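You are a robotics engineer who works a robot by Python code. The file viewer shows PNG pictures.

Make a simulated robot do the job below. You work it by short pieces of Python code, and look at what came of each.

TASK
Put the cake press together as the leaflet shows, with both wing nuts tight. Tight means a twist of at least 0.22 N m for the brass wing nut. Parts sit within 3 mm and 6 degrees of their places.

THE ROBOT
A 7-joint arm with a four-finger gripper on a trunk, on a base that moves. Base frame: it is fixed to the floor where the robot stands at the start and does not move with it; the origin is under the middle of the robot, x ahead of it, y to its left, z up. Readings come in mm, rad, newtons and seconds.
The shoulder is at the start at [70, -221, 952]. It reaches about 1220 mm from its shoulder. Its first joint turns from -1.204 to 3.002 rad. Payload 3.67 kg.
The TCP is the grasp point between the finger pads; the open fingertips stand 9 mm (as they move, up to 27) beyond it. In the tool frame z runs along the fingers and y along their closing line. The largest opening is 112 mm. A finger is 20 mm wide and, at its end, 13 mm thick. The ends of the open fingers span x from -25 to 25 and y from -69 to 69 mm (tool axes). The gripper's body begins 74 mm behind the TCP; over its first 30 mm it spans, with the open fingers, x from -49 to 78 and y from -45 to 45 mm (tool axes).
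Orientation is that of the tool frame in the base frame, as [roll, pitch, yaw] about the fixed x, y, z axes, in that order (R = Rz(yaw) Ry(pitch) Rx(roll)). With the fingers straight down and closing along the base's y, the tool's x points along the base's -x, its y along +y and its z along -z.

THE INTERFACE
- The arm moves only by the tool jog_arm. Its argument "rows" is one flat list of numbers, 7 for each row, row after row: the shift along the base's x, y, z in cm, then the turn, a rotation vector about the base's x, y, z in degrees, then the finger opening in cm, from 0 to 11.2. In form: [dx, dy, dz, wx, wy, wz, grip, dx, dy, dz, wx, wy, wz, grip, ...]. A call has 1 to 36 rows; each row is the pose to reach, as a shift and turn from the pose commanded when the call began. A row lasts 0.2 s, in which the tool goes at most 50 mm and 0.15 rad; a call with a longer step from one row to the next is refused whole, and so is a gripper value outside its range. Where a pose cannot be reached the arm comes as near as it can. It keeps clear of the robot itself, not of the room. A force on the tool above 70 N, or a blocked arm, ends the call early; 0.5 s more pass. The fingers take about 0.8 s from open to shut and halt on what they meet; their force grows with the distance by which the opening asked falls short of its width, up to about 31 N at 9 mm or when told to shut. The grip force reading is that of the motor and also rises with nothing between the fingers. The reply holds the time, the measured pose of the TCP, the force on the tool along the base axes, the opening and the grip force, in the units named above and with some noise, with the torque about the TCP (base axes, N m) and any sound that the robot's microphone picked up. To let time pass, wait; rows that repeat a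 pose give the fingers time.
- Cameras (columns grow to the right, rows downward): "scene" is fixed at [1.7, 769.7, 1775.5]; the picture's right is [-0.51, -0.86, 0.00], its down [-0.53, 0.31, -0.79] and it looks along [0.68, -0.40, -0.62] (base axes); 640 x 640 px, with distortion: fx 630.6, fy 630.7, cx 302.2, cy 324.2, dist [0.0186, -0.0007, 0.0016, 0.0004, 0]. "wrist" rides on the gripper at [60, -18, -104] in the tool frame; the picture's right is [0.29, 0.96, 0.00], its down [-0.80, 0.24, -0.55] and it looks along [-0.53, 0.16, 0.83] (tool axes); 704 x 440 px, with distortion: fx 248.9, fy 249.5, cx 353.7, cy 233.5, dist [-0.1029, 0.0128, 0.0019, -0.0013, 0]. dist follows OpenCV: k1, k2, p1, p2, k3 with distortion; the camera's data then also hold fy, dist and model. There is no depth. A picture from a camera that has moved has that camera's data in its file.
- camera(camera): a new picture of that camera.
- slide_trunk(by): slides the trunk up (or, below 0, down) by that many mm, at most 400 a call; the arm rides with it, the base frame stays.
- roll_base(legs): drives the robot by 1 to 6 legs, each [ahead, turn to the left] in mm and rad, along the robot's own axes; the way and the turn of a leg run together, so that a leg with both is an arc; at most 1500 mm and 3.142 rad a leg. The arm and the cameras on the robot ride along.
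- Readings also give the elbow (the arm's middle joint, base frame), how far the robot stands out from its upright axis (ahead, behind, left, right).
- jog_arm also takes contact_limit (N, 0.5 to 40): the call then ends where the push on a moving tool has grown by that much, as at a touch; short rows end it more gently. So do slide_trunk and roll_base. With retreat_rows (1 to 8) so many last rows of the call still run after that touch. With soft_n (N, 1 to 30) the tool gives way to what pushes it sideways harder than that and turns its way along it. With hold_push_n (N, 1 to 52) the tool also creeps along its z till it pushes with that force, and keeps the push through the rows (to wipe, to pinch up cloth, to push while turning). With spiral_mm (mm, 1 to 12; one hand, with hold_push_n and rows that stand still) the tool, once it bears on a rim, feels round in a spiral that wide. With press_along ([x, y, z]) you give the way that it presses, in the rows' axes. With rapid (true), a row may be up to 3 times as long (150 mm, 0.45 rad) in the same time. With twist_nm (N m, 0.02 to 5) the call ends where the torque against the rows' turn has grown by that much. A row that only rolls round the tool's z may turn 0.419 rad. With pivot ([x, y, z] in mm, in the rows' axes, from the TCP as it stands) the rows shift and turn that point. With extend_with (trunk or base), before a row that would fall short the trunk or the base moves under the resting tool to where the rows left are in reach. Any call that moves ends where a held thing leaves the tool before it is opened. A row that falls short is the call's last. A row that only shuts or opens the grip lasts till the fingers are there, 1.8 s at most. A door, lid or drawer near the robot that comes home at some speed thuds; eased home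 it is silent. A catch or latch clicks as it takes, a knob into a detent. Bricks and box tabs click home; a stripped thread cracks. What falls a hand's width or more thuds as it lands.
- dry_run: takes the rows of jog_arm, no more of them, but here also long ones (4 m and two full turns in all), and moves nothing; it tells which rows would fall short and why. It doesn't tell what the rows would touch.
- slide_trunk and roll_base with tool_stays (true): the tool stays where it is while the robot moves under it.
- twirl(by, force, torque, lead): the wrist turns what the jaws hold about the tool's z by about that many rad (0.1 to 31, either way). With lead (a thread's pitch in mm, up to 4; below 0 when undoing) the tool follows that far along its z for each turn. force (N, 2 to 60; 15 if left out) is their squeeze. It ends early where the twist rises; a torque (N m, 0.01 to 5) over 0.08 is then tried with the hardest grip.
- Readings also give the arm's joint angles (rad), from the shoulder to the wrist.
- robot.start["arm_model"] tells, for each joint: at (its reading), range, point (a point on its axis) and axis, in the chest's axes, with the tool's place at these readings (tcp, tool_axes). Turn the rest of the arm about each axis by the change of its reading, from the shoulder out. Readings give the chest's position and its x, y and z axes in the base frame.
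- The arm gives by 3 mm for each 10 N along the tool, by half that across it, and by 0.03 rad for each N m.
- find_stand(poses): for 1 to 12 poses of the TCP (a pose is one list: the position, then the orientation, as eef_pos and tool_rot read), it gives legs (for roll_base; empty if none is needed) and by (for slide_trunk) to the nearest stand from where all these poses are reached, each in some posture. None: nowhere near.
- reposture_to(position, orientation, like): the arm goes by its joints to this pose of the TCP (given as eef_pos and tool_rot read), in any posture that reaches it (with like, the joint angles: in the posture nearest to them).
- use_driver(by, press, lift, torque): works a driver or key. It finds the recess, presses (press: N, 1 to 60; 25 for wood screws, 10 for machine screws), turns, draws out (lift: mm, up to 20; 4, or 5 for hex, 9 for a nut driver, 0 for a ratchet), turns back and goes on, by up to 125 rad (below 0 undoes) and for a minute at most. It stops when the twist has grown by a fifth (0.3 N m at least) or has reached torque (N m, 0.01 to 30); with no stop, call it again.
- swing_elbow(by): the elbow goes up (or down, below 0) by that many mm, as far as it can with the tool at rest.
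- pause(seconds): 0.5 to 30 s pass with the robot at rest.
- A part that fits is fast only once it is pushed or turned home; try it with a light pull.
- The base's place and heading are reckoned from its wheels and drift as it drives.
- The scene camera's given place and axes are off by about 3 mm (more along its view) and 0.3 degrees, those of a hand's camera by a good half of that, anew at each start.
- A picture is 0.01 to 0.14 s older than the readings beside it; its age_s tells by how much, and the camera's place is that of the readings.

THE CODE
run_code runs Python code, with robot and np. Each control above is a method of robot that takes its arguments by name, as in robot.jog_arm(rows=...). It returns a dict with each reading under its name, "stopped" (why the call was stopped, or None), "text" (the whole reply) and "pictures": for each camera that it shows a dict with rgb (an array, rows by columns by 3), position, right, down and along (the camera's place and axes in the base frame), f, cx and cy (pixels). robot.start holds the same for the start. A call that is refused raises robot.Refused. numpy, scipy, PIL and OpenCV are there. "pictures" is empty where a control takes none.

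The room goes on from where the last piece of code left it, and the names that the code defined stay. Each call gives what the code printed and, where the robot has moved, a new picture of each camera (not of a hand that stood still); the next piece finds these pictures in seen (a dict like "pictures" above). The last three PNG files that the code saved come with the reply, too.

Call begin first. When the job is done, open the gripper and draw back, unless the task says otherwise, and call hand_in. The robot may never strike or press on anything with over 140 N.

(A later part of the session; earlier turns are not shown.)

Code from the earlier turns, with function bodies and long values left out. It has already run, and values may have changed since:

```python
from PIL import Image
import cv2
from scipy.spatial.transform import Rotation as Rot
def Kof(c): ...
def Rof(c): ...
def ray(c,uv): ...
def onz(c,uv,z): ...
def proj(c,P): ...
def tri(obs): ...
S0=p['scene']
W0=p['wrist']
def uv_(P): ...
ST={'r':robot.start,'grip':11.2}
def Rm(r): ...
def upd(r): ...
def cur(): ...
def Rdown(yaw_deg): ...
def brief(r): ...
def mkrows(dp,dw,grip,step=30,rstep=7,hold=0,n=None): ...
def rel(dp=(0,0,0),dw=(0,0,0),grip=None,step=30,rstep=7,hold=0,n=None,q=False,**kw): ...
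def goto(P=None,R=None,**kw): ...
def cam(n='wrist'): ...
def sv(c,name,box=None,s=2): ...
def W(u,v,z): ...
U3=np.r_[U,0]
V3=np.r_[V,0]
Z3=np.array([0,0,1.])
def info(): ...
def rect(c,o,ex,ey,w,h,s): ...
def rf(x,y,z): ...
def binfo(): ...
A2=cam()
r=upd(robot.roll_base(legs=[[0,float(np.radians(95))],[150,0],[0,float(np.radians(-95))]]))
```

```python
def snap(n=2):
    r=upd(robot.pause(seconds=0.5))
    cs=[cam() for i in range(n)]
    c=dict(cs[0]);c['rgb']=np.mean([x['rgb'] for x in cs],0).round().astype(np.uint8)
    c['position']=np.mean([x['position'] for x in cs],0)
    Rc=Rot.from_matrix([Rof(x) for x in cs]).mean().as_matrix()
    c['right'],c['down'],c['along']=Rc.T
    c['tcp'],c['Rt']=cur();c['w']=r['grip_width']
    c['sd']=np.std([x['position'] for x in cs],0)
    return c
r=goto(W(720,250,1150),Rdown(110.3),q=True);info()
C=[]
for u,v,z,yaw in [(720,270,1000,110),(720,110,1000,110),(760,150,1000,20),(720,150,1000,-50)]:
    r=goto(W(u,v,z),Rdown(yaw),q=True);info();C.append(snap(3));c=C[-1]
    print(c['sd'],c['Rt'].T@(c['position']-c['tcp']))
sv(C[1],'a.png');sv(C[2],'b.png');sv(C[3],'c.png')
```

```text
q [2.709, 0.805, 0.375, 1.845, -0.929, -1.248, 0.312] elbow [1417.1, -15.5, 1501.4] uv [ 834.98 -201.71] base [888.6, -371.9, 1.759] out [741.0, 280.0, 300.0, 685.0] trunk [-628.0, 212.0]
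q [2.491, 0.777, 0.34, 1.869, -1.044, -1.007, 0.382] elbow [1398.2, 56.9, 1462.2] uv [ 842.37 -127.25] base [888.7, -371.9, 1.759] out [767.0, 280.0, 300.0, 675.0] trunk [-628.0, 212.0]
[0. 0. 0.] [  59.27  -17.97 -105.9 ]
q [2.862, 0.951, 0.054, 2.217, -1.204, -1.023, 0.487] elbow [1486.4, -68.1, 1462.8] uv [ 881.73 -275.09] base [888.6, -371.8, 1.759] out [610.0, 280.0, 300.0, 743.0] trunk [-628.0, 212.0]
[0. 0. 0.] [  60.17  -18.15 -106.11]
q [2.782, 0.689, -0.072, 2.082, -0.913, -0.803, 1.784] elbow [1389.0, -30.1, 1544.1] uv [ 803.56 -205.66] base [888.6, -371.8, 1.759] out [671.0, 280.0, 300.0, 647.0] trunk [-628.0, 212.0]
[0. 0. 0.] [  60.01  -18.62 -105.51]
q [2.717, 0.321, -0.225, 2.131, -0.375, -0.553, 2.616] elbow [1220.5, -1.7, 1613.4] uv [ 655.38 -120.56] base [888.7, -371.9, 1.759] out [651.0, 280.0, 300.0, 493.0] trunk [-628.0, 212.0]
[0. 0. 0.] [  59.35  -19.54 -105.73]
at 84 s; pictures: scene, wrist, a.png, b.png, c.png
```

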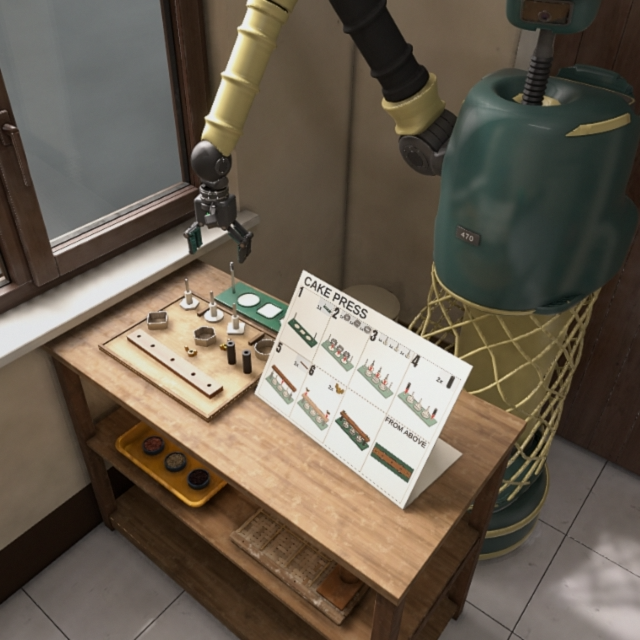

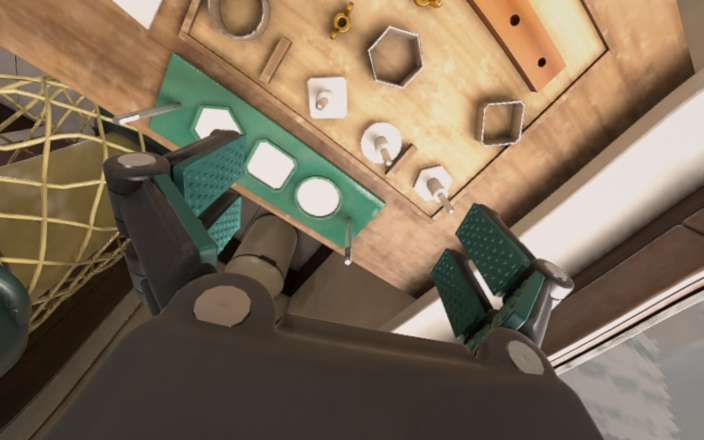

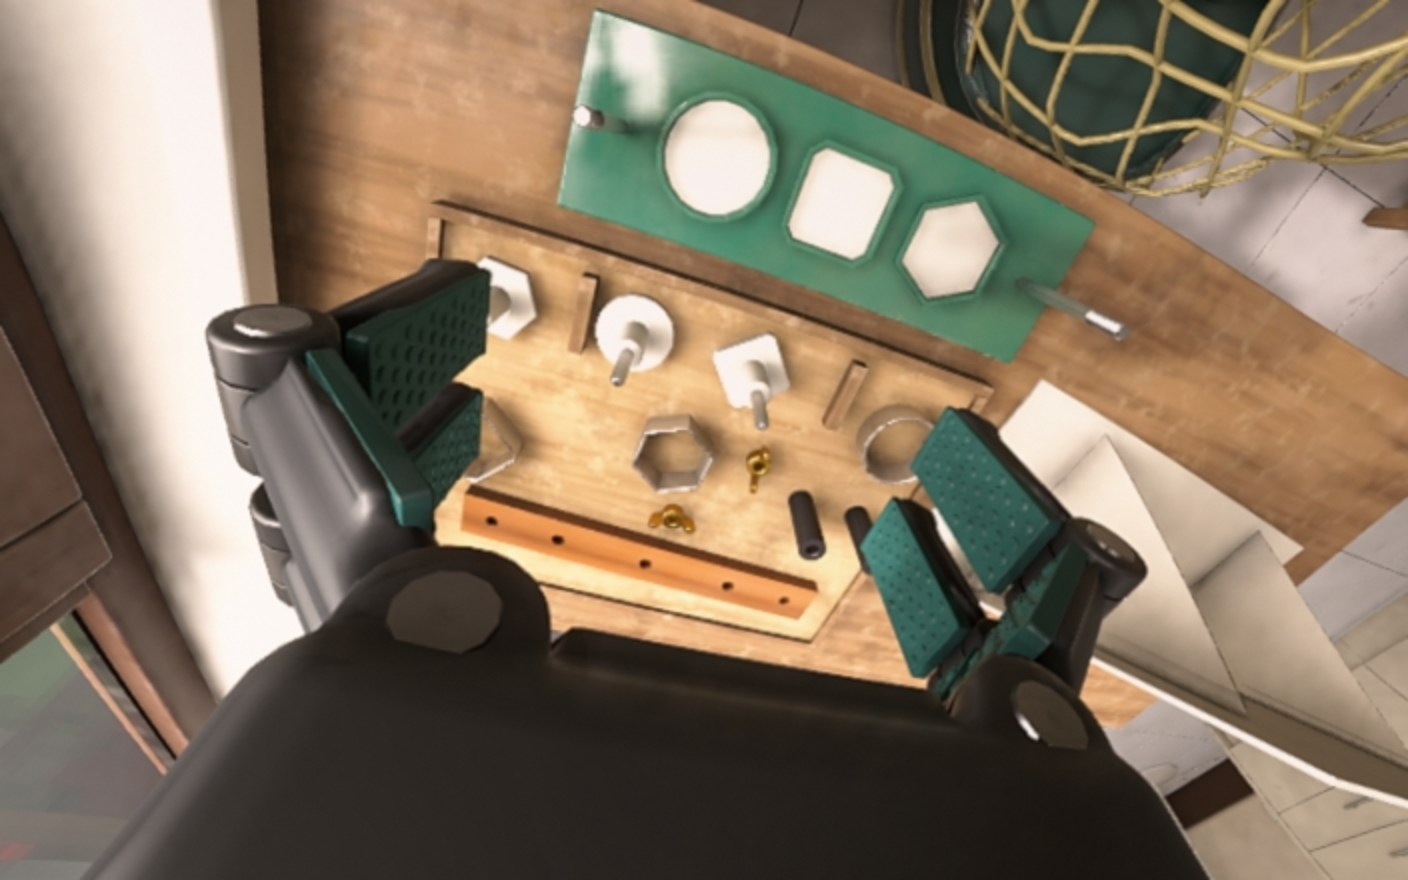

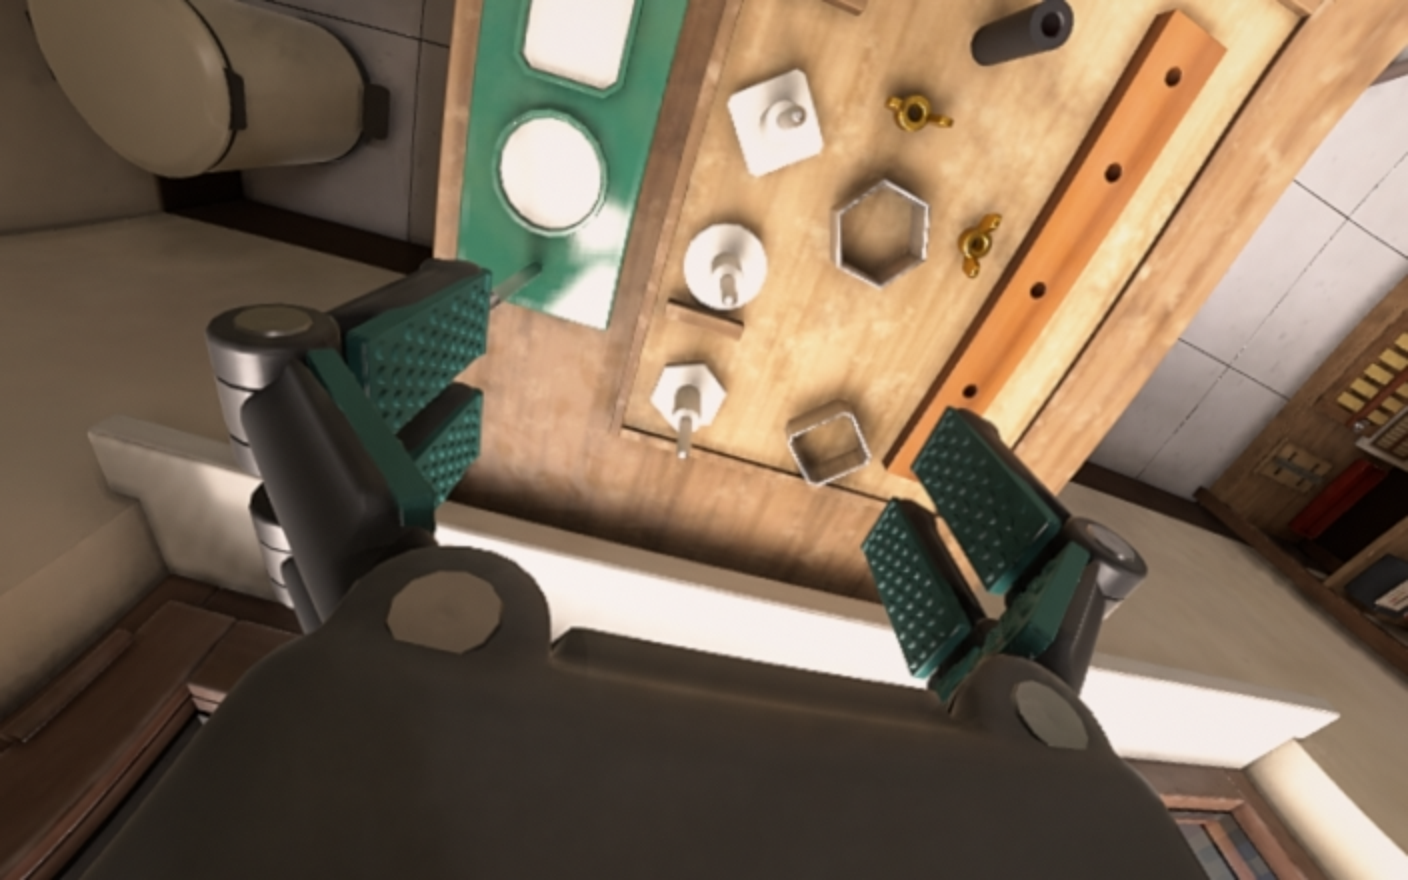

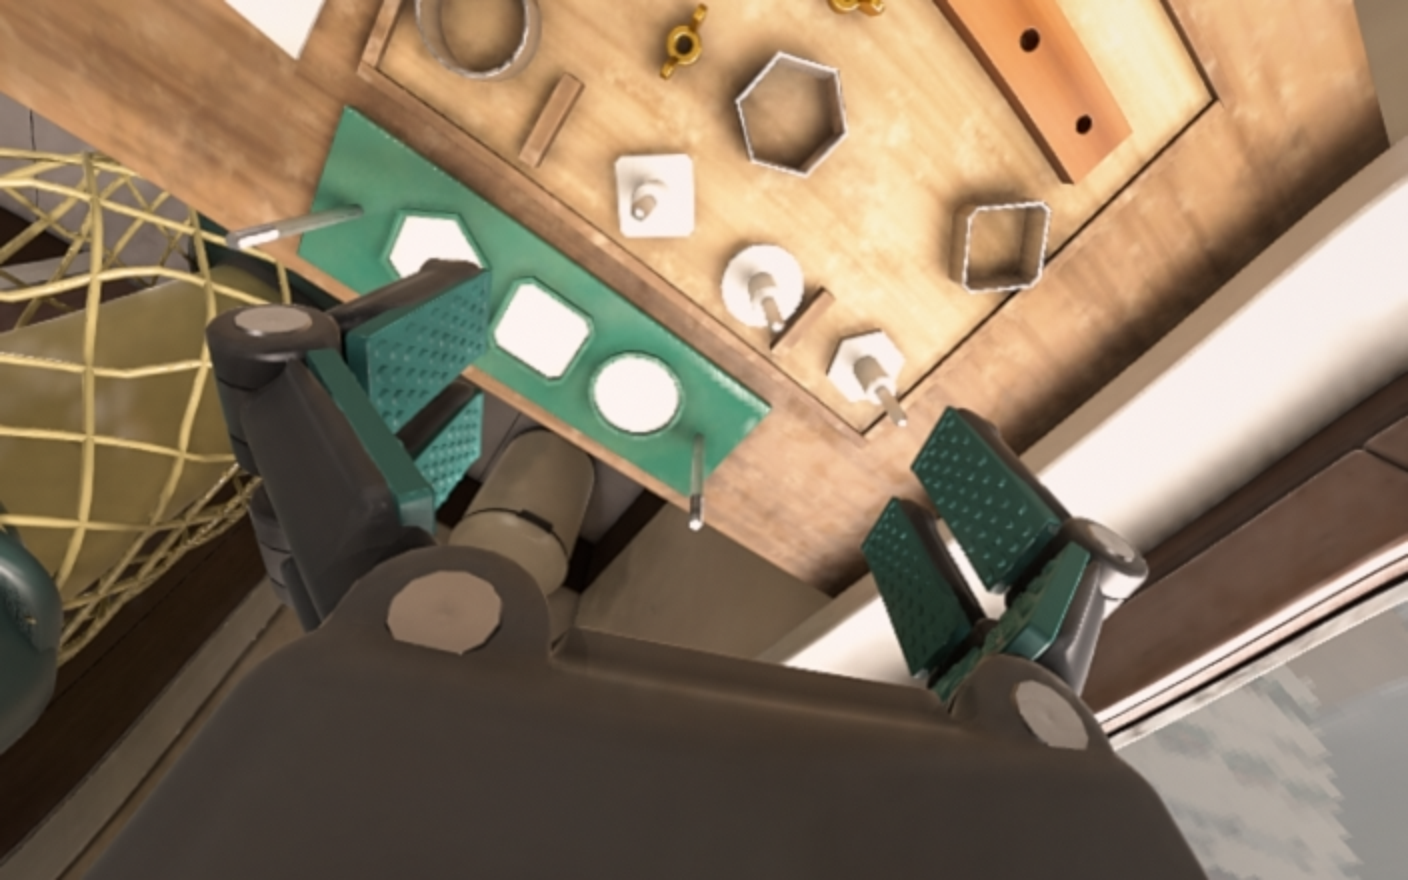

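```python
for i in range(8):
    r=upd(robot.pause(seconds=0.5));c=cam();p_,R_=cur()
    print(r['eef_pos'],r['tool_rot'],r['ft_force'],c['position'],np.round(c['along'],4).tolist(),np.round(c['right'],4).tolist(),R_.T@(c['position']-p_))
print(r['text'])
print(W0['position'], Rm(robot.start).T@Rof(W0))
```

```text
[1187.5, 275.7, 999.4] [-3.139, 0.005, 2.27] [-0.1, -0.6, 0.8] [1134.3  309.2 1104.9] [0.4653, -0.3069, -0.8303] [0.5473, 0.8369, -0.0027] [  59.35  -19.43 -105.75]
[1187.5, 275.7, 999.4] [-3.139, 0.005, 2.27] [-0.4, -0.1, -0.9] [1134.3  309.2 1105. ] [0.4653, -0.3069, -0.8303] [0.5473, 0.8368, -0.0026] [  59.35  -19.43 -105.85]
[1187.5, 275.7, 999.4] [-3.139, 0.005, 2.27] [0.4, 0.5, 0.7] [1134.3  309.2 1104.9] [0.4653, -0.307, -0.8303] [0.5473, 0.8368, -0.0027] [  59.35  -19.43 -105.75]
[1187.5, 275.7, 999.4] [-3.139, 0.005, 2.27] [-0.8, -0.6, 0.0] [1134.3  309.2 1104.9] [0.4653, -0.307, -0.8303] [0.5473, 0.8369, -0.0027] [  59.35  -19.43 -105.75]
[1187.5, 275.7, 999.4] [-3.139, 0.005, 2.27] [-0.3, 0.2, -1.2] [1134.3  309.2 1105. ] [0.4653, -0.3069, -0.8303] [0.5473, 0.8369, -0.0026] [  59.35  -19.43 -105.85]
[1187.5, 275.7, 999.4] [-3.139, 0.005, 2.27] [0.5, 0.9, 0.3] [1134.3  309.2 1104.9] [0.4653, -0.3069, -0.8303] [0.5473, 0.8369, -0.0027] [  59.35  -19.43 -105.75]
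[1187.5, 275.7, 999.4] [-3.139, 0.005, 2.27] [1.4, -0.1, 0.5] [1134.3  309.2 1105. ] [0.4653, -0.307, -0.8303] [0.5473, 0.8369, -0.0027] [  59.35  -19.43 -105.85]
[1187.5, 275.7, 999.4] [-3.139, 0.005, 2.27] [0.4, 0.6, 0.8] [1134.3  309.2 1105. ] [0.4653, -0.3069, -0.8303] [0.5473, 0.8369, -0.0027] [  59.35  -19.43 -105.85]
time_s: 88.0
eef_pos: [1187.5, 275.7, 999.4]
tool_rot: [-3.139, 0.005, 2.27]
ft_force: [0.4, 0.6, 0.8]
mean force: [0.35, 0.14, 0.03]
torque: [-0.04, -0.01, 0.0]
grip_width: 112.0
gripper_force: 0.1
joint angles: [2.719, 0.323, -0.223, 2.131, -0.377, -0.553, 2.615]
elbow: [1220.5, -1.7, 1613.4]
trunk travel left (down, up): [-628.0, 212.0]
robot x, y, heading: [888.6, -371.9, 1.759]
stands out: [650.0, 280.0, 300.0, 492.0]
chest position: [891.3, -374.4, 1180.4]
chest axes: [[-0.1872, 0.9823, -0.0001], [-0.9823, -0.1872, 0.0004], [0.0004, 0.0002, 1.0]]
[ 631.5 -263.7 1222. ] [[ 0.29 -0.8  -0.53]
 [ 0.96  0.24  0.16]
 [ 0.   -0.55  0.83]]
at 88 s; pictures: scene, wrist
```

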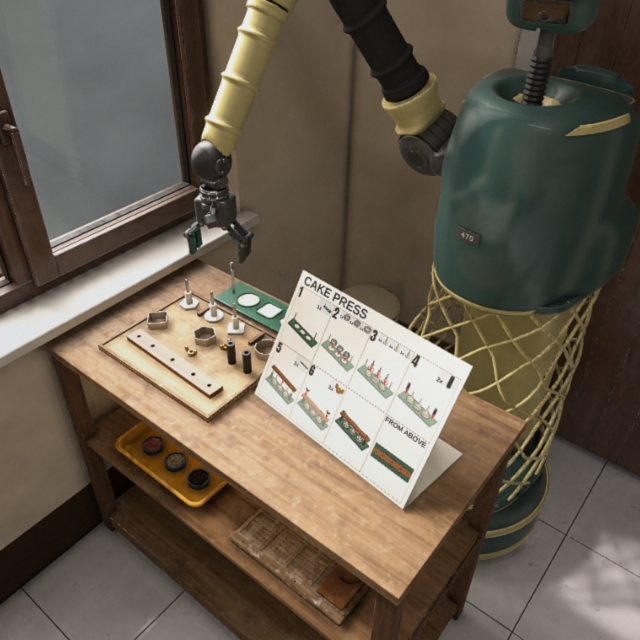

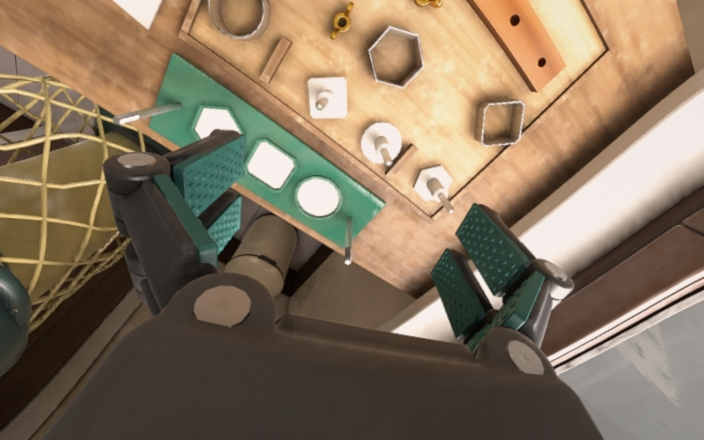

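```python
def T(name,*obs):
    P,e=tri([(c,(np.array(uv)+0.5)/2-0.5) for c,uv in obs]);print(name,P,uv_(P),e);return P
T('stud near',(C[1],(1122,331)),(C[3],(232,239)))
T('stud far',(C[1],(586,117)),(C[3],(695,524)))
T('stud near foot',(C[1],(1022,286)),(C[3],(357,211)))
T('stamp sq top',(C[1],(761,424)),(C[2],(796,116)),(C[3],(641,211)))
T('stamp rd top',(C[1],(618,380)),(C[2],(729,301)),(C[3],(777,328)))
T('stamp hex top',(C[2],(682,453)),(C[3],(902,423)))
T('base corner',(C[1],(559,204)),(C[2],(606,328)),(C[3],(771,407)))
T('base corner',(C[1],(1011,362)),(C[3],(347,106)))
T('spacer',(C[1],(812,550)),(C[2],(1053,22)))
T('hole1',(C[1],(491,521)),(C[2],(969,391)),(C[3],(1083,124)))
T('hole5',(C[1],(783,600)),(C[2],(1173,77)))
T('nutA',(C[1],(758,465)),(C[2],(914,113)),(C[3],(684,45)))
T('tray corner',(C[2],(622,428)),(C[3],(864,435)))
T('leaf foot',(C[1],(1043,380)),(C[3],(297,58)))
T('sill',(C[2],(88,433)),(S0,(517,435)))
```

```text
stud near [1038.28  118.63  885.46] [526.23  55.51] [1.07, 1.24]
stud far [1284.12  202.69  888.89] [785.95  49.06] [0.96, 0.63]
stud near foot [1040.75  121.54  796.05] [529.55  57.39] [0.01, 0.01]
stamp sq top [1139.36  271.54  868.2 ] [674.07 163.86] [1.52, 1.03, 1.12]
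stamp rd top [1216.21  295.27  871.29] [754.39 159.45] [0.42, 0.3, 0.51]
stamp hex top [1299.28  326.95  869.48] [843.29 160.35] [0.24, 0.25]
base corner [1294.44  258.06  786.62] [814.84  97.41] [1.12, 0.58, 0.46]
base corner [997.71 156.99 788.31] [501.49 105.57] [0.04, 0.06]
spacer [1033.52  337.1   842.88] [597.55 262.06] [1.09, 2.05]
hole1 [1207.19  461.91  834.88] [803.74 318.87] [16.84, 26.52, 13.18]
hole5 [972.78 427.59 792.44] [571.98 368.01] [0.75, 1.43]
nutA [1087.83  326.06  795.03] [644.66 232.87] [1.17, 0.62, 1.17]
tray corner [1351.54  305.2   787.21] [884.76 121.81] [0.14, 0.14]
leaf foot [959.33 148.69 780.29] [462.61 111.1 ] [0.1, 0.14]
sill [1410.48   81.9   933.52] [ 862.56 -108.06] [10.27, 2.73]
at 88 s; pictures: none, as the robot has not moved
```

```python
def elb():
    e=uv_(np.array(ST['r']['elbow']));return round(e[0])
for u,v,z,yaw in [(690,30,935,-50),(640,60,935,-20),(760,60,935,20),(720,200,935,20),(640,230,935,-20),(800,260,935,20),(700,360,935,20),(720,300,935,70),(680,110,935,80),(640,160,935,110)]:
    r=goto(W(u,v,z),Rdown(yaw),q=True);C.append(snap(2));c=C[-1]
    print(elb(),r['joint angles'],c['Rt'].T@(c['position']-c['tcp']),Rot.from_matrix(c['Rt'].T@Rof(c)@(C[0]['Rt'].T@Rof(C[0])).T).as_rotvec()*1000,r['stopped'])
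    if elb()>860: break
def sheet(cs,name,cols=2,s=1.0,box=None):
    ims=[Image.fromarray(c['rgb'] if isinstance(c,dict) else c) for c in cs]
    if box: ims=[i.crop(box) for i in ims]
    ims=[i.resize((int(i.width*s),int(i.height*s)),Image.BICUBIC) for i in ims]
    w=max(i.width for i in ims);h=max(i.height for i in ims)
    S=Image.new('RGB',(w*cols,h*((len(ims)+cols-1)//cols)))
    for k,i in enumerate(ims): S.paste(i,(w*(k%cols),h*(k//cols)))
    S.save(name)
sheet(C[4:10],'a.png',box=(0,0,704,350));sheet(C[10:],'b.png',box=(0,0,704,350))
```

```text
631 [2.705, 0.262, -0.358, 2.416, -0.339, -0.229, 2.527] [  59.11  -18.81 -106.17] [ 2.27 -0.51  0.25] None
637 [2.676, 0.274, -0.211, 2.4, -0.559, -0.271, 2.335] [  58.6   -18.83 -105.83] [ 2.7  -1.01  3.18] None
763 [2.775, 0.572, -0.319, 2.258, -0.909, -0.482, 1.714] [  58.51  -18.27 -104.6 ] [-0.45  0.55  1.8 ] None
750 [2.562, 0.531, -0.028, 2.023, -0.784, -0.613, 1.761] [  60.06  -18.23 -104.73] [ 1.06 -2.93 -0.33] None
639 [2.512, 0.276, -0.016, 2.04, -0.463, -0.496, 2.351] [  59.57  -18.32 -105.15] [ 1.04 -1.9   2.24] None
791 [2.471, 0.618, 0.023, 1.789, -0.763, -0.744, 1.621] [  58.09  -17.14 -105.24] [3.67 0.53 2.58] None
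726 [2.328, 0.454, 0.192, 1.66, -0.665, -0.787, 1.71] [  60.65  -19.1  -105.63] [3.07 1.6  2.  ] None
800 [2.384, 0.646, 0.257, 1.803, -0.949, -0.838, 1.018] [  59.15  -18.45 -106.02] [ 0.52 -1.78  2.43] None
818 [2.693, 0.721, 0.0, 2.265, -1.18, -0.695, 1.075] [  59.09  -16.21 -104.09] [1.97 1.19 2.99] None
822 [2.552, 0.726, 0.211, 2.192, -1.199, -0.778, 0.654] [  61.58  -18.56 -106.17] [ 1.24 -3.08  3.33] None
at 110 s; pictures: scene, wrist, a.png, b.png
```

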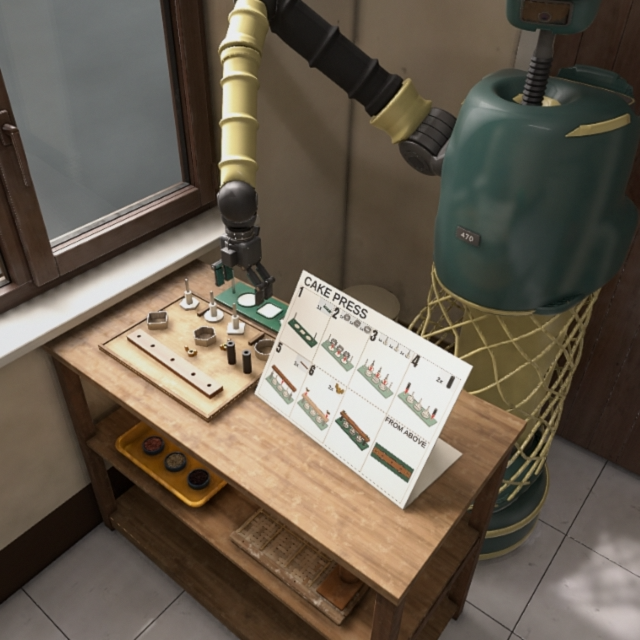

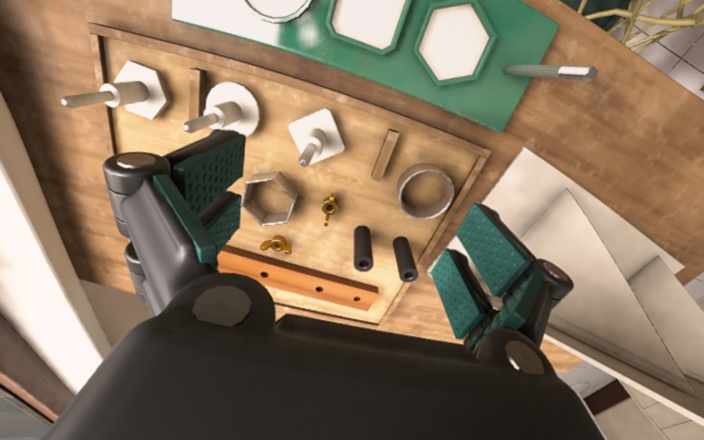

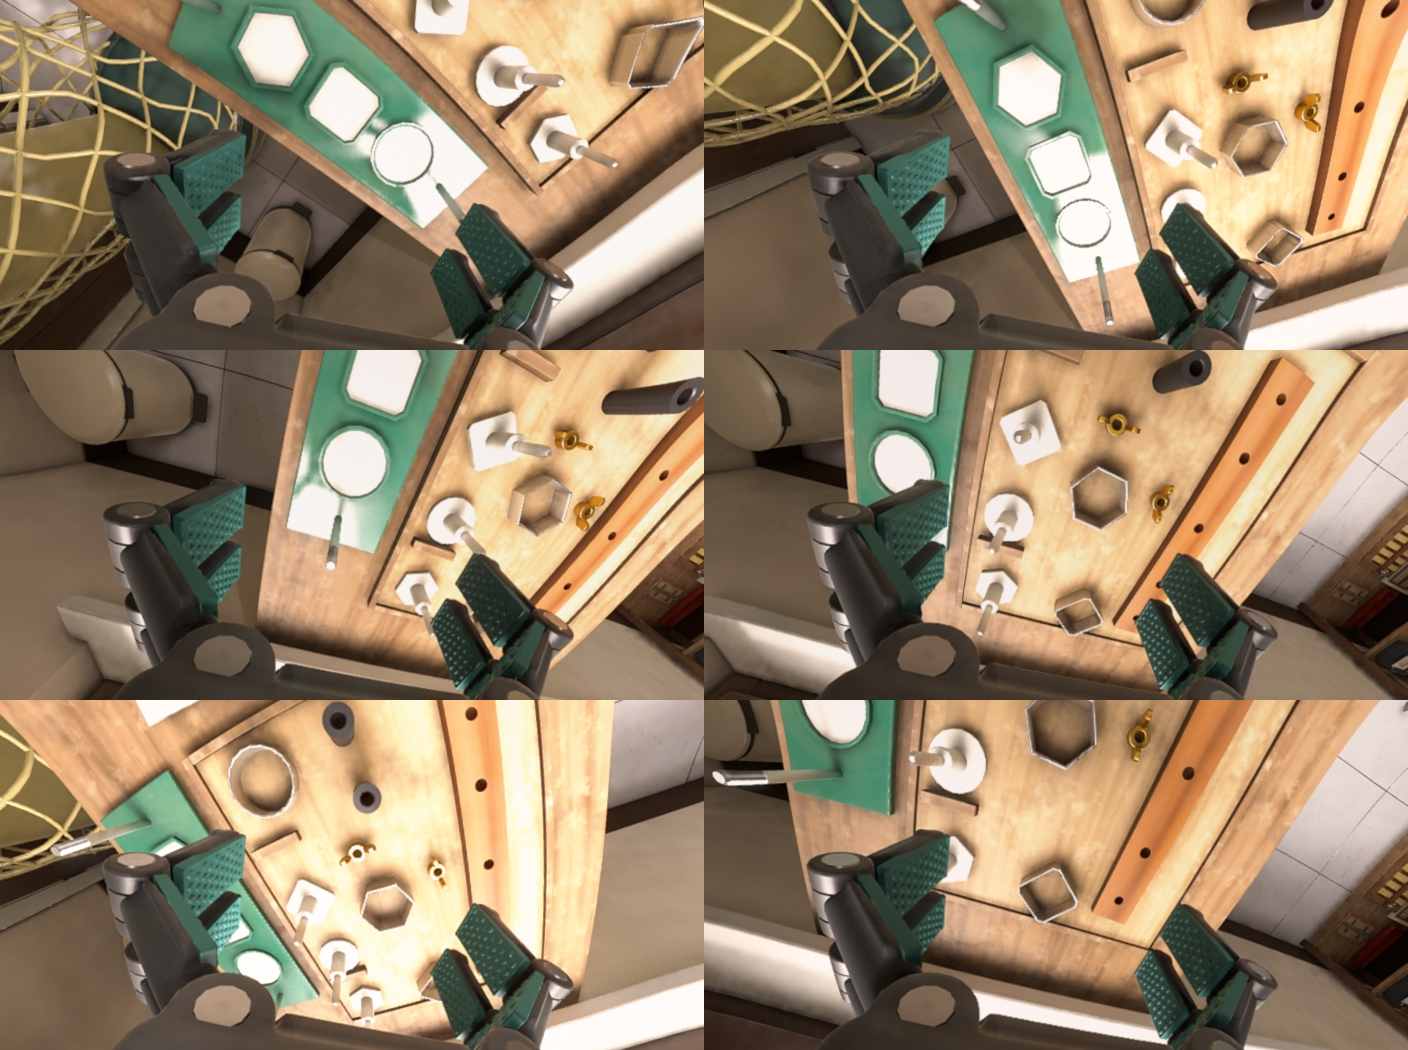

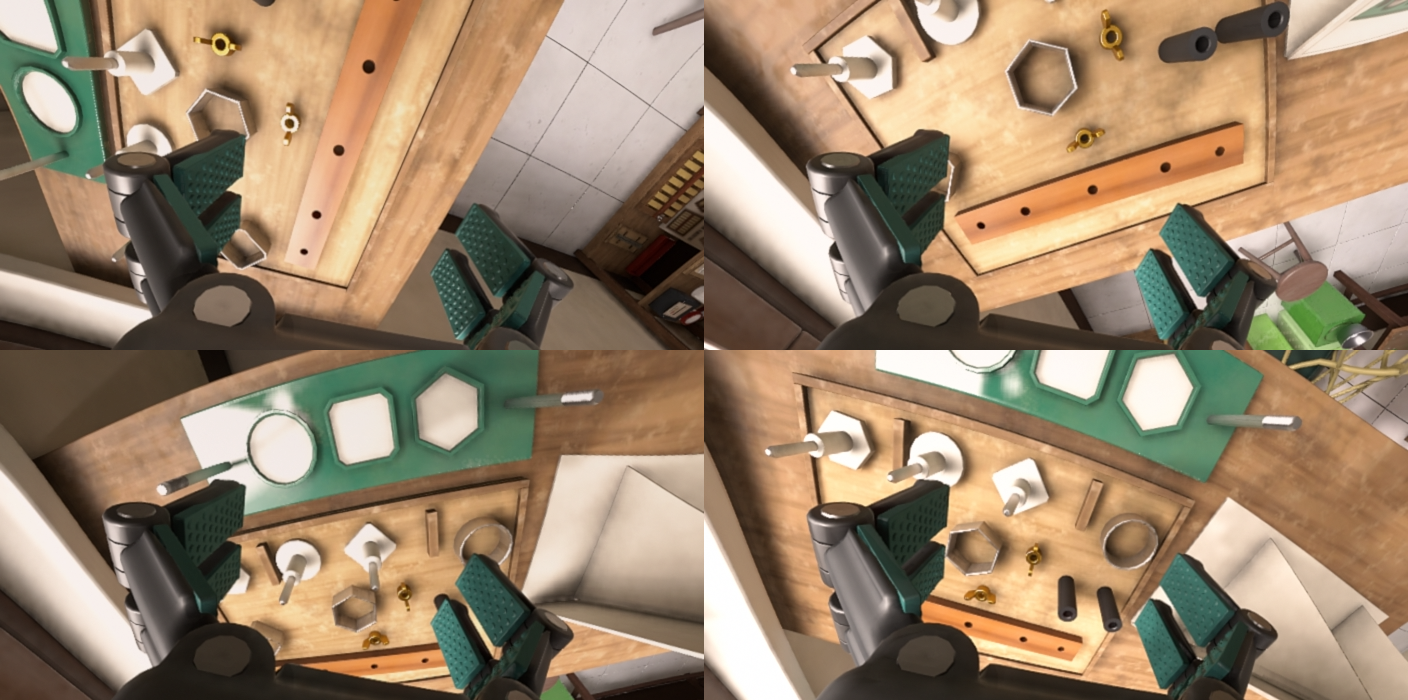

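```python
from scipy.optimize import least_squares
from scipy.sparse import lil_matrix
# mask of the open gripper
gm=np.full((440,704),255,np.uint8)
cv2.fillPoly(gm,[np.array([(30,440),(100,320),(125,300),(98,160),(115,145),(165,145),(215,124),(252,130),(250,215),(225,265),(275,285),(285,308),(440,325),(425,270),(445,243),(452,228),(472,197),(500,205),(545,252),(580,275),(560,345),(620,440)])],0)
def topv(c,z,u0=440,u1=940,v0=-10,v1=480,s=2,mask=False):
    # picture: right = +u, down = -v
    o=W(u0,v1,z)
    if mask:
        c=dict(c);m=gm.copy();m[:3]=0;m[-3:]=0;m[:,:3]=0;m[:,-3:]=0;c['rgb']=m
    return rect(c,o,U3,-V3,u1-u0,v1-v0,s)
ZP=783
def hp(im):
    g=cv2.cvtColor(im,cv2.COLOR_RGB2GRAY).astype(np.float32);g=np.log(g+20)
    return cv2.GaussianBlur(g,(0,0),1.5)-cv2.GaussianBlur(g,(0,0),6)
TV=[hp(topv(c,ZP)) for c in C];TM=[cv2.erode((topv(c,ZP,mask=True)>250).astype(np.uint8),np.ones((45,45))) for c in C]
def t2w(x,y): return W(440+x/2,480-y/2,ZP)
def match(ia,ib,x,y,h=18,sr=12):
    x=int(x);y=int(y)
    if min(x,y)<h+sr or y>=ia.shape[0]-h-sr or x>=ia.shape[1]-h-sr: return None
    t=ia[y-h:y+h+1,x-h:x+h+1];s=ib[y-h-sr:y+h+sr+1,x-h-sr:x+h+sr+1]
    m=cv2.matchTemplate(s,t,cv2.TM_CCOEFF_NORMED);j,i=np.unravel_index(m.argmax(),m.shape)
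    if m[j,i]<0.8 or min(i,j)<1 or max(i,j)>=2*sr: return None
    g=np.array([m[j,i+1]-m[j,i-1],m[j+1,i]-m[j-1,i]])/2
    H=np.array([[m[j,i+1]+m[j,i-1]-2*m[j,i],0],[0,m[j+1,i]+m[j-1,i]-2*m[j,i]]]);H[0,1]=H[1,0]=(m[j+1,i+1]+m[j-1,i-1]-m[j+1,i-1]-m[j-1,i+1])/4
    if np.linalg.eigvalsh(-H)[0]<0.015: return None
    d=-np.linalg.solve(H,g)
    return x+i-sr+d[0],y+j-sr+d[1]
tracks=[];used=np.zeros(TV[0].shape,np.uint8)
for a in [7,12,11,8,9,10,13,5,4,6,0,1]:
    pts=cv2.goodFeaturesToTrack(TV[a],600,0.001,14,mask=TM[a]*(1-used),blockSize=15)
    for x,y in pts.reshape(-1,2):
        tr=[(a,proj(C[a],t2w(x,y)))]
        for b in range(len(C)):
            if b==a or not TM[b][int(y),int(x)]: continue
            m=match(TV[a],TV[b],x,y)
            if m: tr.append((b,proj(C[b],t2w(*m))))
        if len(tr)>=4:
            P,e=tri([(C[b],uv) for b,uv in tr])
            if max(e)<3 and 770<P[2]<800:
                tracks.append((P,tr));cv2.circle(used,(int(x),int(y)),12,1,-1)
print(len(tracks),np.bincount([b for P,tr in tracks for b,_ in tr]))
im=topv(C[0],ZP).copy()
for P,tr in tracks:
    q=uv_(P);cv2.circle(im,(int((q[0]-440)*2),int((480-q[1])*2)),3,(255,0,0),-1)
Image.fromarray(im).save('a.png')
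```

```text
370 [224 226 264 207  65 119 114 216 118 111  92 133 175 144]
at 110 s; pictures: a.png
```

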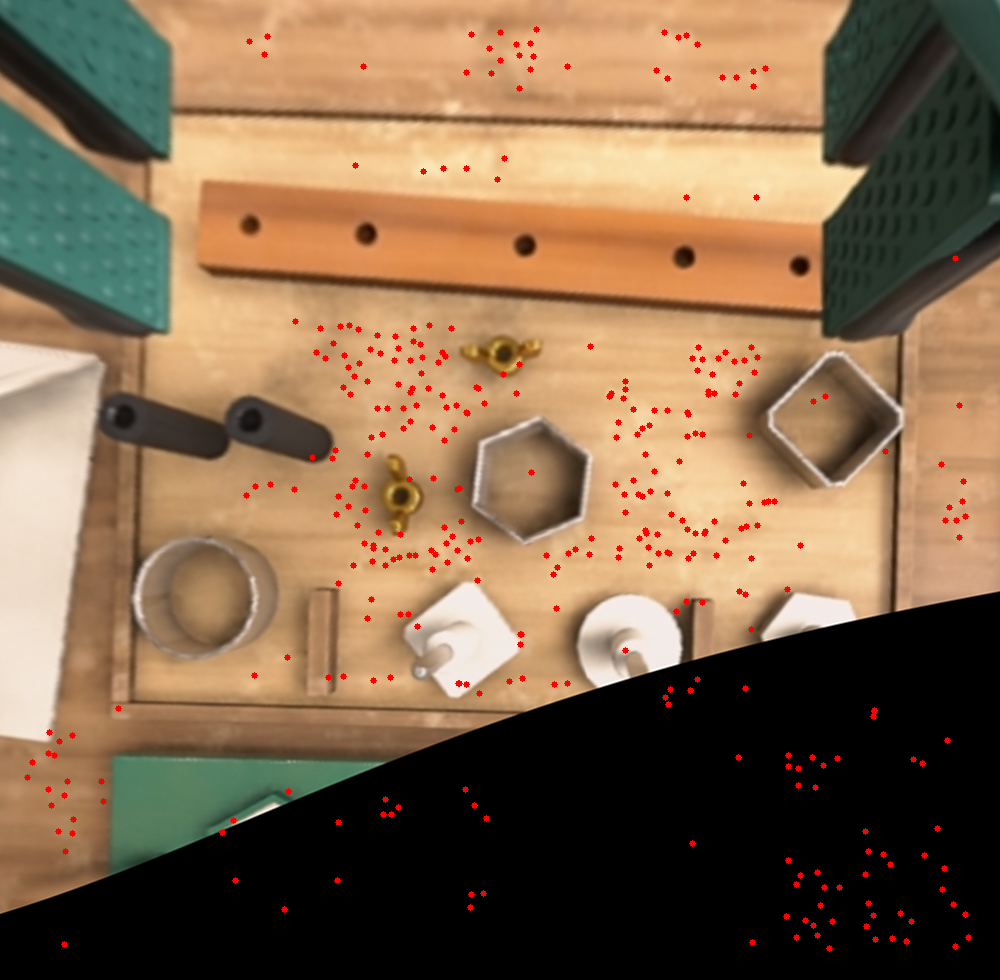

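```python
K=Kof(C[0]);D=np.array(C[0]['dist'])
def pj(Q):
    x=Q[:,0]/Q[:,2];y=Q[:,1]/Q[:,2];r2=x*x+y*y;k1,k2,p1,p2,k3=D;f=1+k1*r2+k2*r2*r2
    return np.c_[K[0,0]*(x*f+2*p1*x*y+p2*(r2+2*x*x))+K[0,2],K[1,1]*(y*f+p1*(r2+2*y*y)+2*p2*x*y)+K[1,2]]
oi=np.array([k for k,(P,tr) in enumerate(tracks) for b,_ in tr]);ov=np.array([b for P,tr in tracks for b,_ in tr]);ouv=np.array([uv for P,tr in tracks for _,uv in tr])
nv=len(C);npt=len(tracks)
Rc0=np.array([Rof(c) for c in C]);pc0=np.array([c['position'] for c in C])
def unp(x):
    he=x[:6];pv=x[6:6+6*nv].reshape(nv,6);P=x[6+6*nv:].reshape(-1,3)
    R=Rot.from_rotvec(pv[:,3:]/1000).as_matrix()@Rc0@Rot.from_rotvec(he[3:]/1000).as_matrix()
    p=pc0+Rc0@he[:3]+pv[:,:3]
    return he,pv,P,R,p
def res(x):
    he,pv,P,R,p=unp(x)
    Q=np.einsum('ni,nij->nj',P[oi]-p[ov],R[ov])
    e=(pj(Q)-ouv)/0.2
    n=np.linalg.norm(e,axis=1,keepdims=True)+1e-9
    e=e*np.sqrt(2*4*np.log1p(n*n/8))/n
    return np.r_[e.ravel(),(pv/np.array([.7,.7,.7,1.5,1.5,1.5])).ravel(),he/np.array([2,2,2,4,4,4])]
x0=np.r_[np.zeros(6+6*nv),np.array([P for P,_ in tracks]).ravel()]
def GN(res,x,sp,it=25):
    from scipy.optimize._numdiff import approx_derivative,group_columns
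    g=group_columns(sp)
    for i in range(it):
        r=res(x);J=approx_derivative(res,x,abs_step=1e-4,method='2-point',sparsity=(sp,g))
        H=(J.T@J).toarray();dx=-np.linalg.solve(H+1e-6*np.eye(len(x)),J.T@r)
        a=1
        while (res(x+a*dx)**2).sum()>(r**2).sum() and a>0.01: a/=2
        x=x+a*dx
    return x,H
sp=lil_matrix((len(res(x0)),len(x0)))
for k in range(len(oi)):
    for j in (0,1):
        sp[2*k+j,:6]=1;sp[2*k+j,6+6*ov[k]:12+6*ov[k]]=1;sp[2*k+j,6+6*nv+3*oi[k]:9+6*nv+3*oi[k]]=1
for k in range(6*nv): sp[2*len(oi)+k,6+k]=1
for k in range(6): sp[2*len(oi)+6*nv+k,k]=1
x,H=GN(res,x0,sp.tocsr())
he,pv,PP,Rb,pb=unp(x)
print('he',he,np.sqrt(np.diag(np.linalg.inv(H)))[:6]);print(pv,pv.std(0))
print('rms',np.median(np.abs(res(x)[:2*len(oi)]))*0.2*1.48)
for i,c in enumerate(C): print(c['Rt'].T@(pb[i]-c['tcp']),Rot.from_matrix(c['Rt'].T@Rb[i]@(C[0]['Rt'].T@Rb[0]).T).as_rotvec()*1000)
```

```text
he [ 1.41 -0.05 -0.15 -2.22 -2.1  -2.48] [0.24 1.13 1.67 0.54 1.07 1.48]
[[ 0.44  0.06  0.22 -0.17  0.2  -0.74]
 [-1.21  0.29  0.25  0.09  0.65  0.98]
 [ 0.16 -0.09 -0.51  1.23  0.    1.23]
 [ 0.77  0.28 -0.06 -0.84 -0.24 -0.31]
 [ 0.08  0.23 -0.7  -0.53  0.69 -1.63]
 [-0.22 -0.32  0.29  0.22  0.28  1.38]
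 [-0.07 -0.06  0.55 -0.57 -0.41 -0.65]
 [-0.78  0.32 -0.34 -0.49 -1.05 -1.65]
 [ 0.11 -0.07 -0.22 -0.23  1.6   0.87]
 [-0.03 -0.92  0.27  0.75  0.96  0.12]
 [-0.32  0.57  0.53  1.35 -0.84 -0.98]
 [ 0.03 -0.08 -0.4   0.15 -0.82  0.09]
 [ 1.54 -0.19  0.54  0.72  0.67 -0.33]
 [-0.37  0.08 -0.39 -1.41 -1.56  1.73]] [0.63 0.34 0.41 0.76 0.85 1.06]
rms 0.07650236503715033
[  59.89  -17.1  -106.21] [0. 0. 0.]
[  60.02  -15.8  -106.46] [ 1.99 -1.4   0.02]
[  60.42  -17.44 -105.09] [1.95 0.17 0.44]
[  59.59  -17.45 -105.77] [-0.02 -1.19  1.9 ]
[  59.76  -17.29 -105.56] [ 3.38 -0.59  1.13]
[  59.23  -17.9  -106.21] [ 2.84 -0.78  1.05]
[  59.12  -16.99 -105.25] [0.47 0.26 1.71]
[  61.21  -16.35 -104.48] [ 2.12 -3.85  0.59]
[  59.97  -17.03 -105.03] [ 2.05 -0.58  0.63]
[  58.95  -16.68 -105.61] [2.87 1.08 1.72]
[  61.28  -17.14 -106.26] [2.33 0.24 2.24]
[  59.74  -17.2  -105.71] [ 1.48 -2.31  1.6 ]
[  59.54  -16.44 -104.73] [1.43 0.49 2.58]
[  61.9   -16.93 -105.87] [ 2.47 -1.31  0.87]
at 110 s; pictures: none, as the robot has not moved
```

```python
def setpose(c,p,R):
    c=dict(c);c['position']=np.array(p);c['right'],c['down'],c['along']=np.array(R).T;return c
HEp=np.mean([c['Rt'].T@(pb[i]-c['tcp']) for i,c in enumerate(C)],0)
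HER=Rot.from_matrix([c['Rt'].T@Rb[i] for i,c in enumerate(C)]).mean().as_matrix()
print(HEp,np.round(HER,4).tolist())
CB=[setpose(c,pb[i],Rb[i]) for i,c in enumerate(C)]
Q=np.array([np.r_[uv_(P),P[2]] for P in PP])
er=np.abs(res(x)[:2*len(oi)]).reshape(-1,2).max(1)*0.2
good=np.array([er[oi==k].max()<0.35 for k in range(npt)]);print(good.sum())
def plane(m,name):
    q=Q[m&good];z=np.median(q[:,2]);q=q[np.abs(q[:,2]-z)<1.5]
    A=np.c_[np.ones(len(q)),q[:,0]-700,q[:,1]-200];s=np.linalg.lstsq(A,q[:,2],rcond=None)[0]
    print(name,len(q),z,s[0],s[1:]*1000,np.std(A@s-q[:,2]));return s
intray=(Q[:,0]>510)&(Q[:,0]<880)&(Q[:,1]>130)&(Q[:,1]<415)
inbase=(Q[:,0]>500)&(Q[:,0]<815)&(Q[:,1]>5)&(Q[:,1]<100)
plane(intray,'tray');plane(~intray&~inbase,'table');print(np.sort(Q[inbase&good,2]))
ims=[topv(CB[i],788,490,830,-5,115,4) for i in (12,1,4)]
Image.fromarray(np.vstack(ims)).save('a.png')
```

```text
[  60.04  -16.98 -105.59] [[0.2893, -0.7953, -0.5327], [0.9572, 0.2422, 0.1582], [0.0032, -0.5557, 0.8314]]
318
tray 173 792.5174859845416 792.540843489326 [-0.57 -0.37] 0.22396729806896193
table 93 782.7149677943848 782.630654556551 [ 0.28 -0.97] 0.2634210862788755
[795.33 795.38 795.88 796.11 796.5  796.66 796.8  797.03 797.13 797.14 797.16 797.18 797.25 797.29 797.63 798.22]
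at 110 s; pictures: a.png
```

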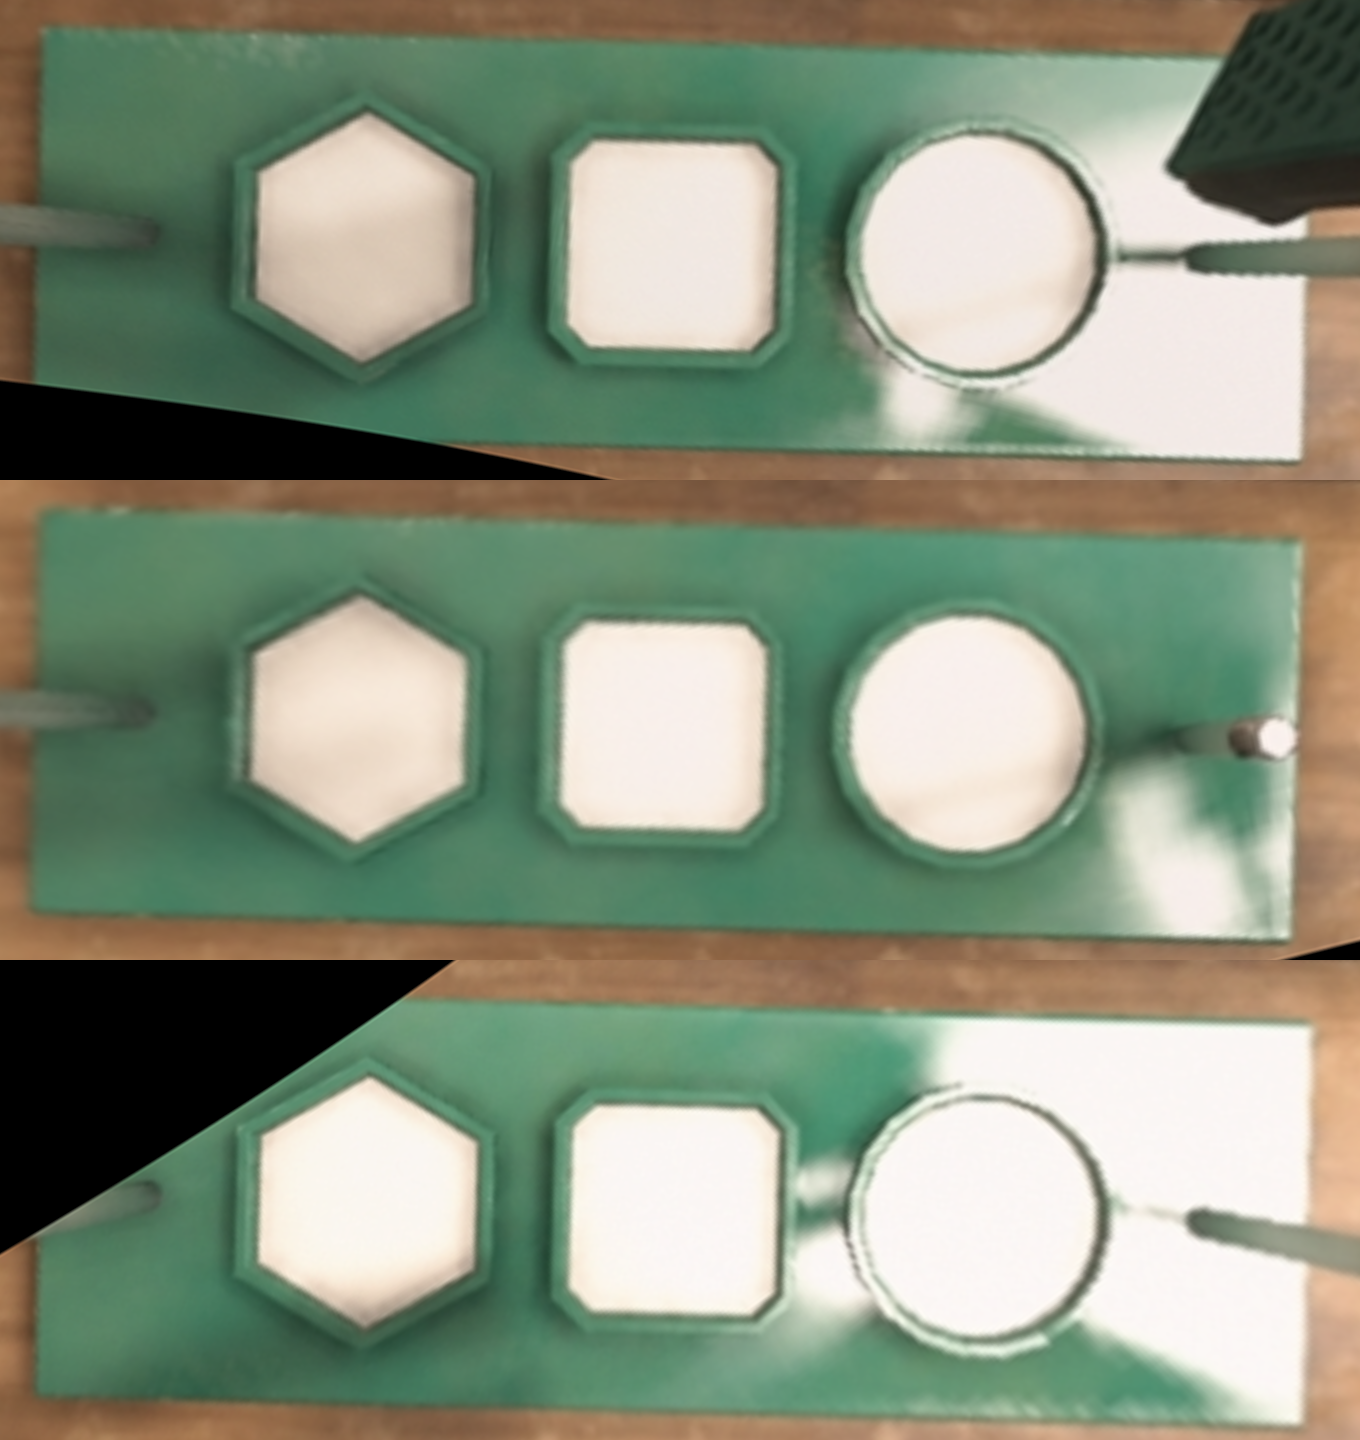

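```python
def crop3(c,P,half=40,size=340):
    # undistorted virtual view looking at P, up = world z as far as possible
    d=np.array(P)-c['position'];L=np.linalg.norm(d);d/=L
    rt=np.cross(d,Z3)
    if np.linalg.norm(rt)<0.15: rt=U3-d*(d@U3)
    rt/=np.linalg.norm(rt);dn=np.cross(d,rt)
    return rect(c,np.array(P)-half*rt-half*dn,rt,dn,2*half,2*half,size/2/half)[:size,:size]
def visible(c,P,m=None):
    if (np.array(P)-c['position'])@c['along']<20: return False
    Qc=(np.array(P)-c['position'])@Rof(c)
    if np.hypot(*Qc[:2])/Qc[2]>1.9: return False
    x,y=proj(c,P);m=gm if m is None else m
    return 8<x<696 and 8<y<432 and m[int(y),int(x)]>0
def gallery(P,name,half=40,n=8,cs=None,size=340):
    cs=CB if cs is None else cs
    idx=[i for i,c in enumerate(cs) if visible(c,P)]
    idx=sorted(idx,key=lambda i:np.linalg.norm(cs[i]['position']-P))[:n]
    ims=[]
    for i in idx:
        im=crop3(cs[i],P,half,size).copy();cv2.putText(im,str(i),(5,20),0,0.7,(0,0,255),2);ims.append(im)
    if name: sheet(ims,name,4)
    return ims
sheet(gallery(W(645,233,800),None,28)+gallery(W(692,302,800),None,28),'a.png',4)
sheet(gallery(W(672,163,828),None,50)+gallery(W(705,240,805),None,42),'b.png',4)
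sheet(gallery(W(527,56,845),None,60)+gallery(W(597,262,820),None,40),'c.png',4)
```

```text
at 110 s; pictures: a.png, b.png, c.png
```

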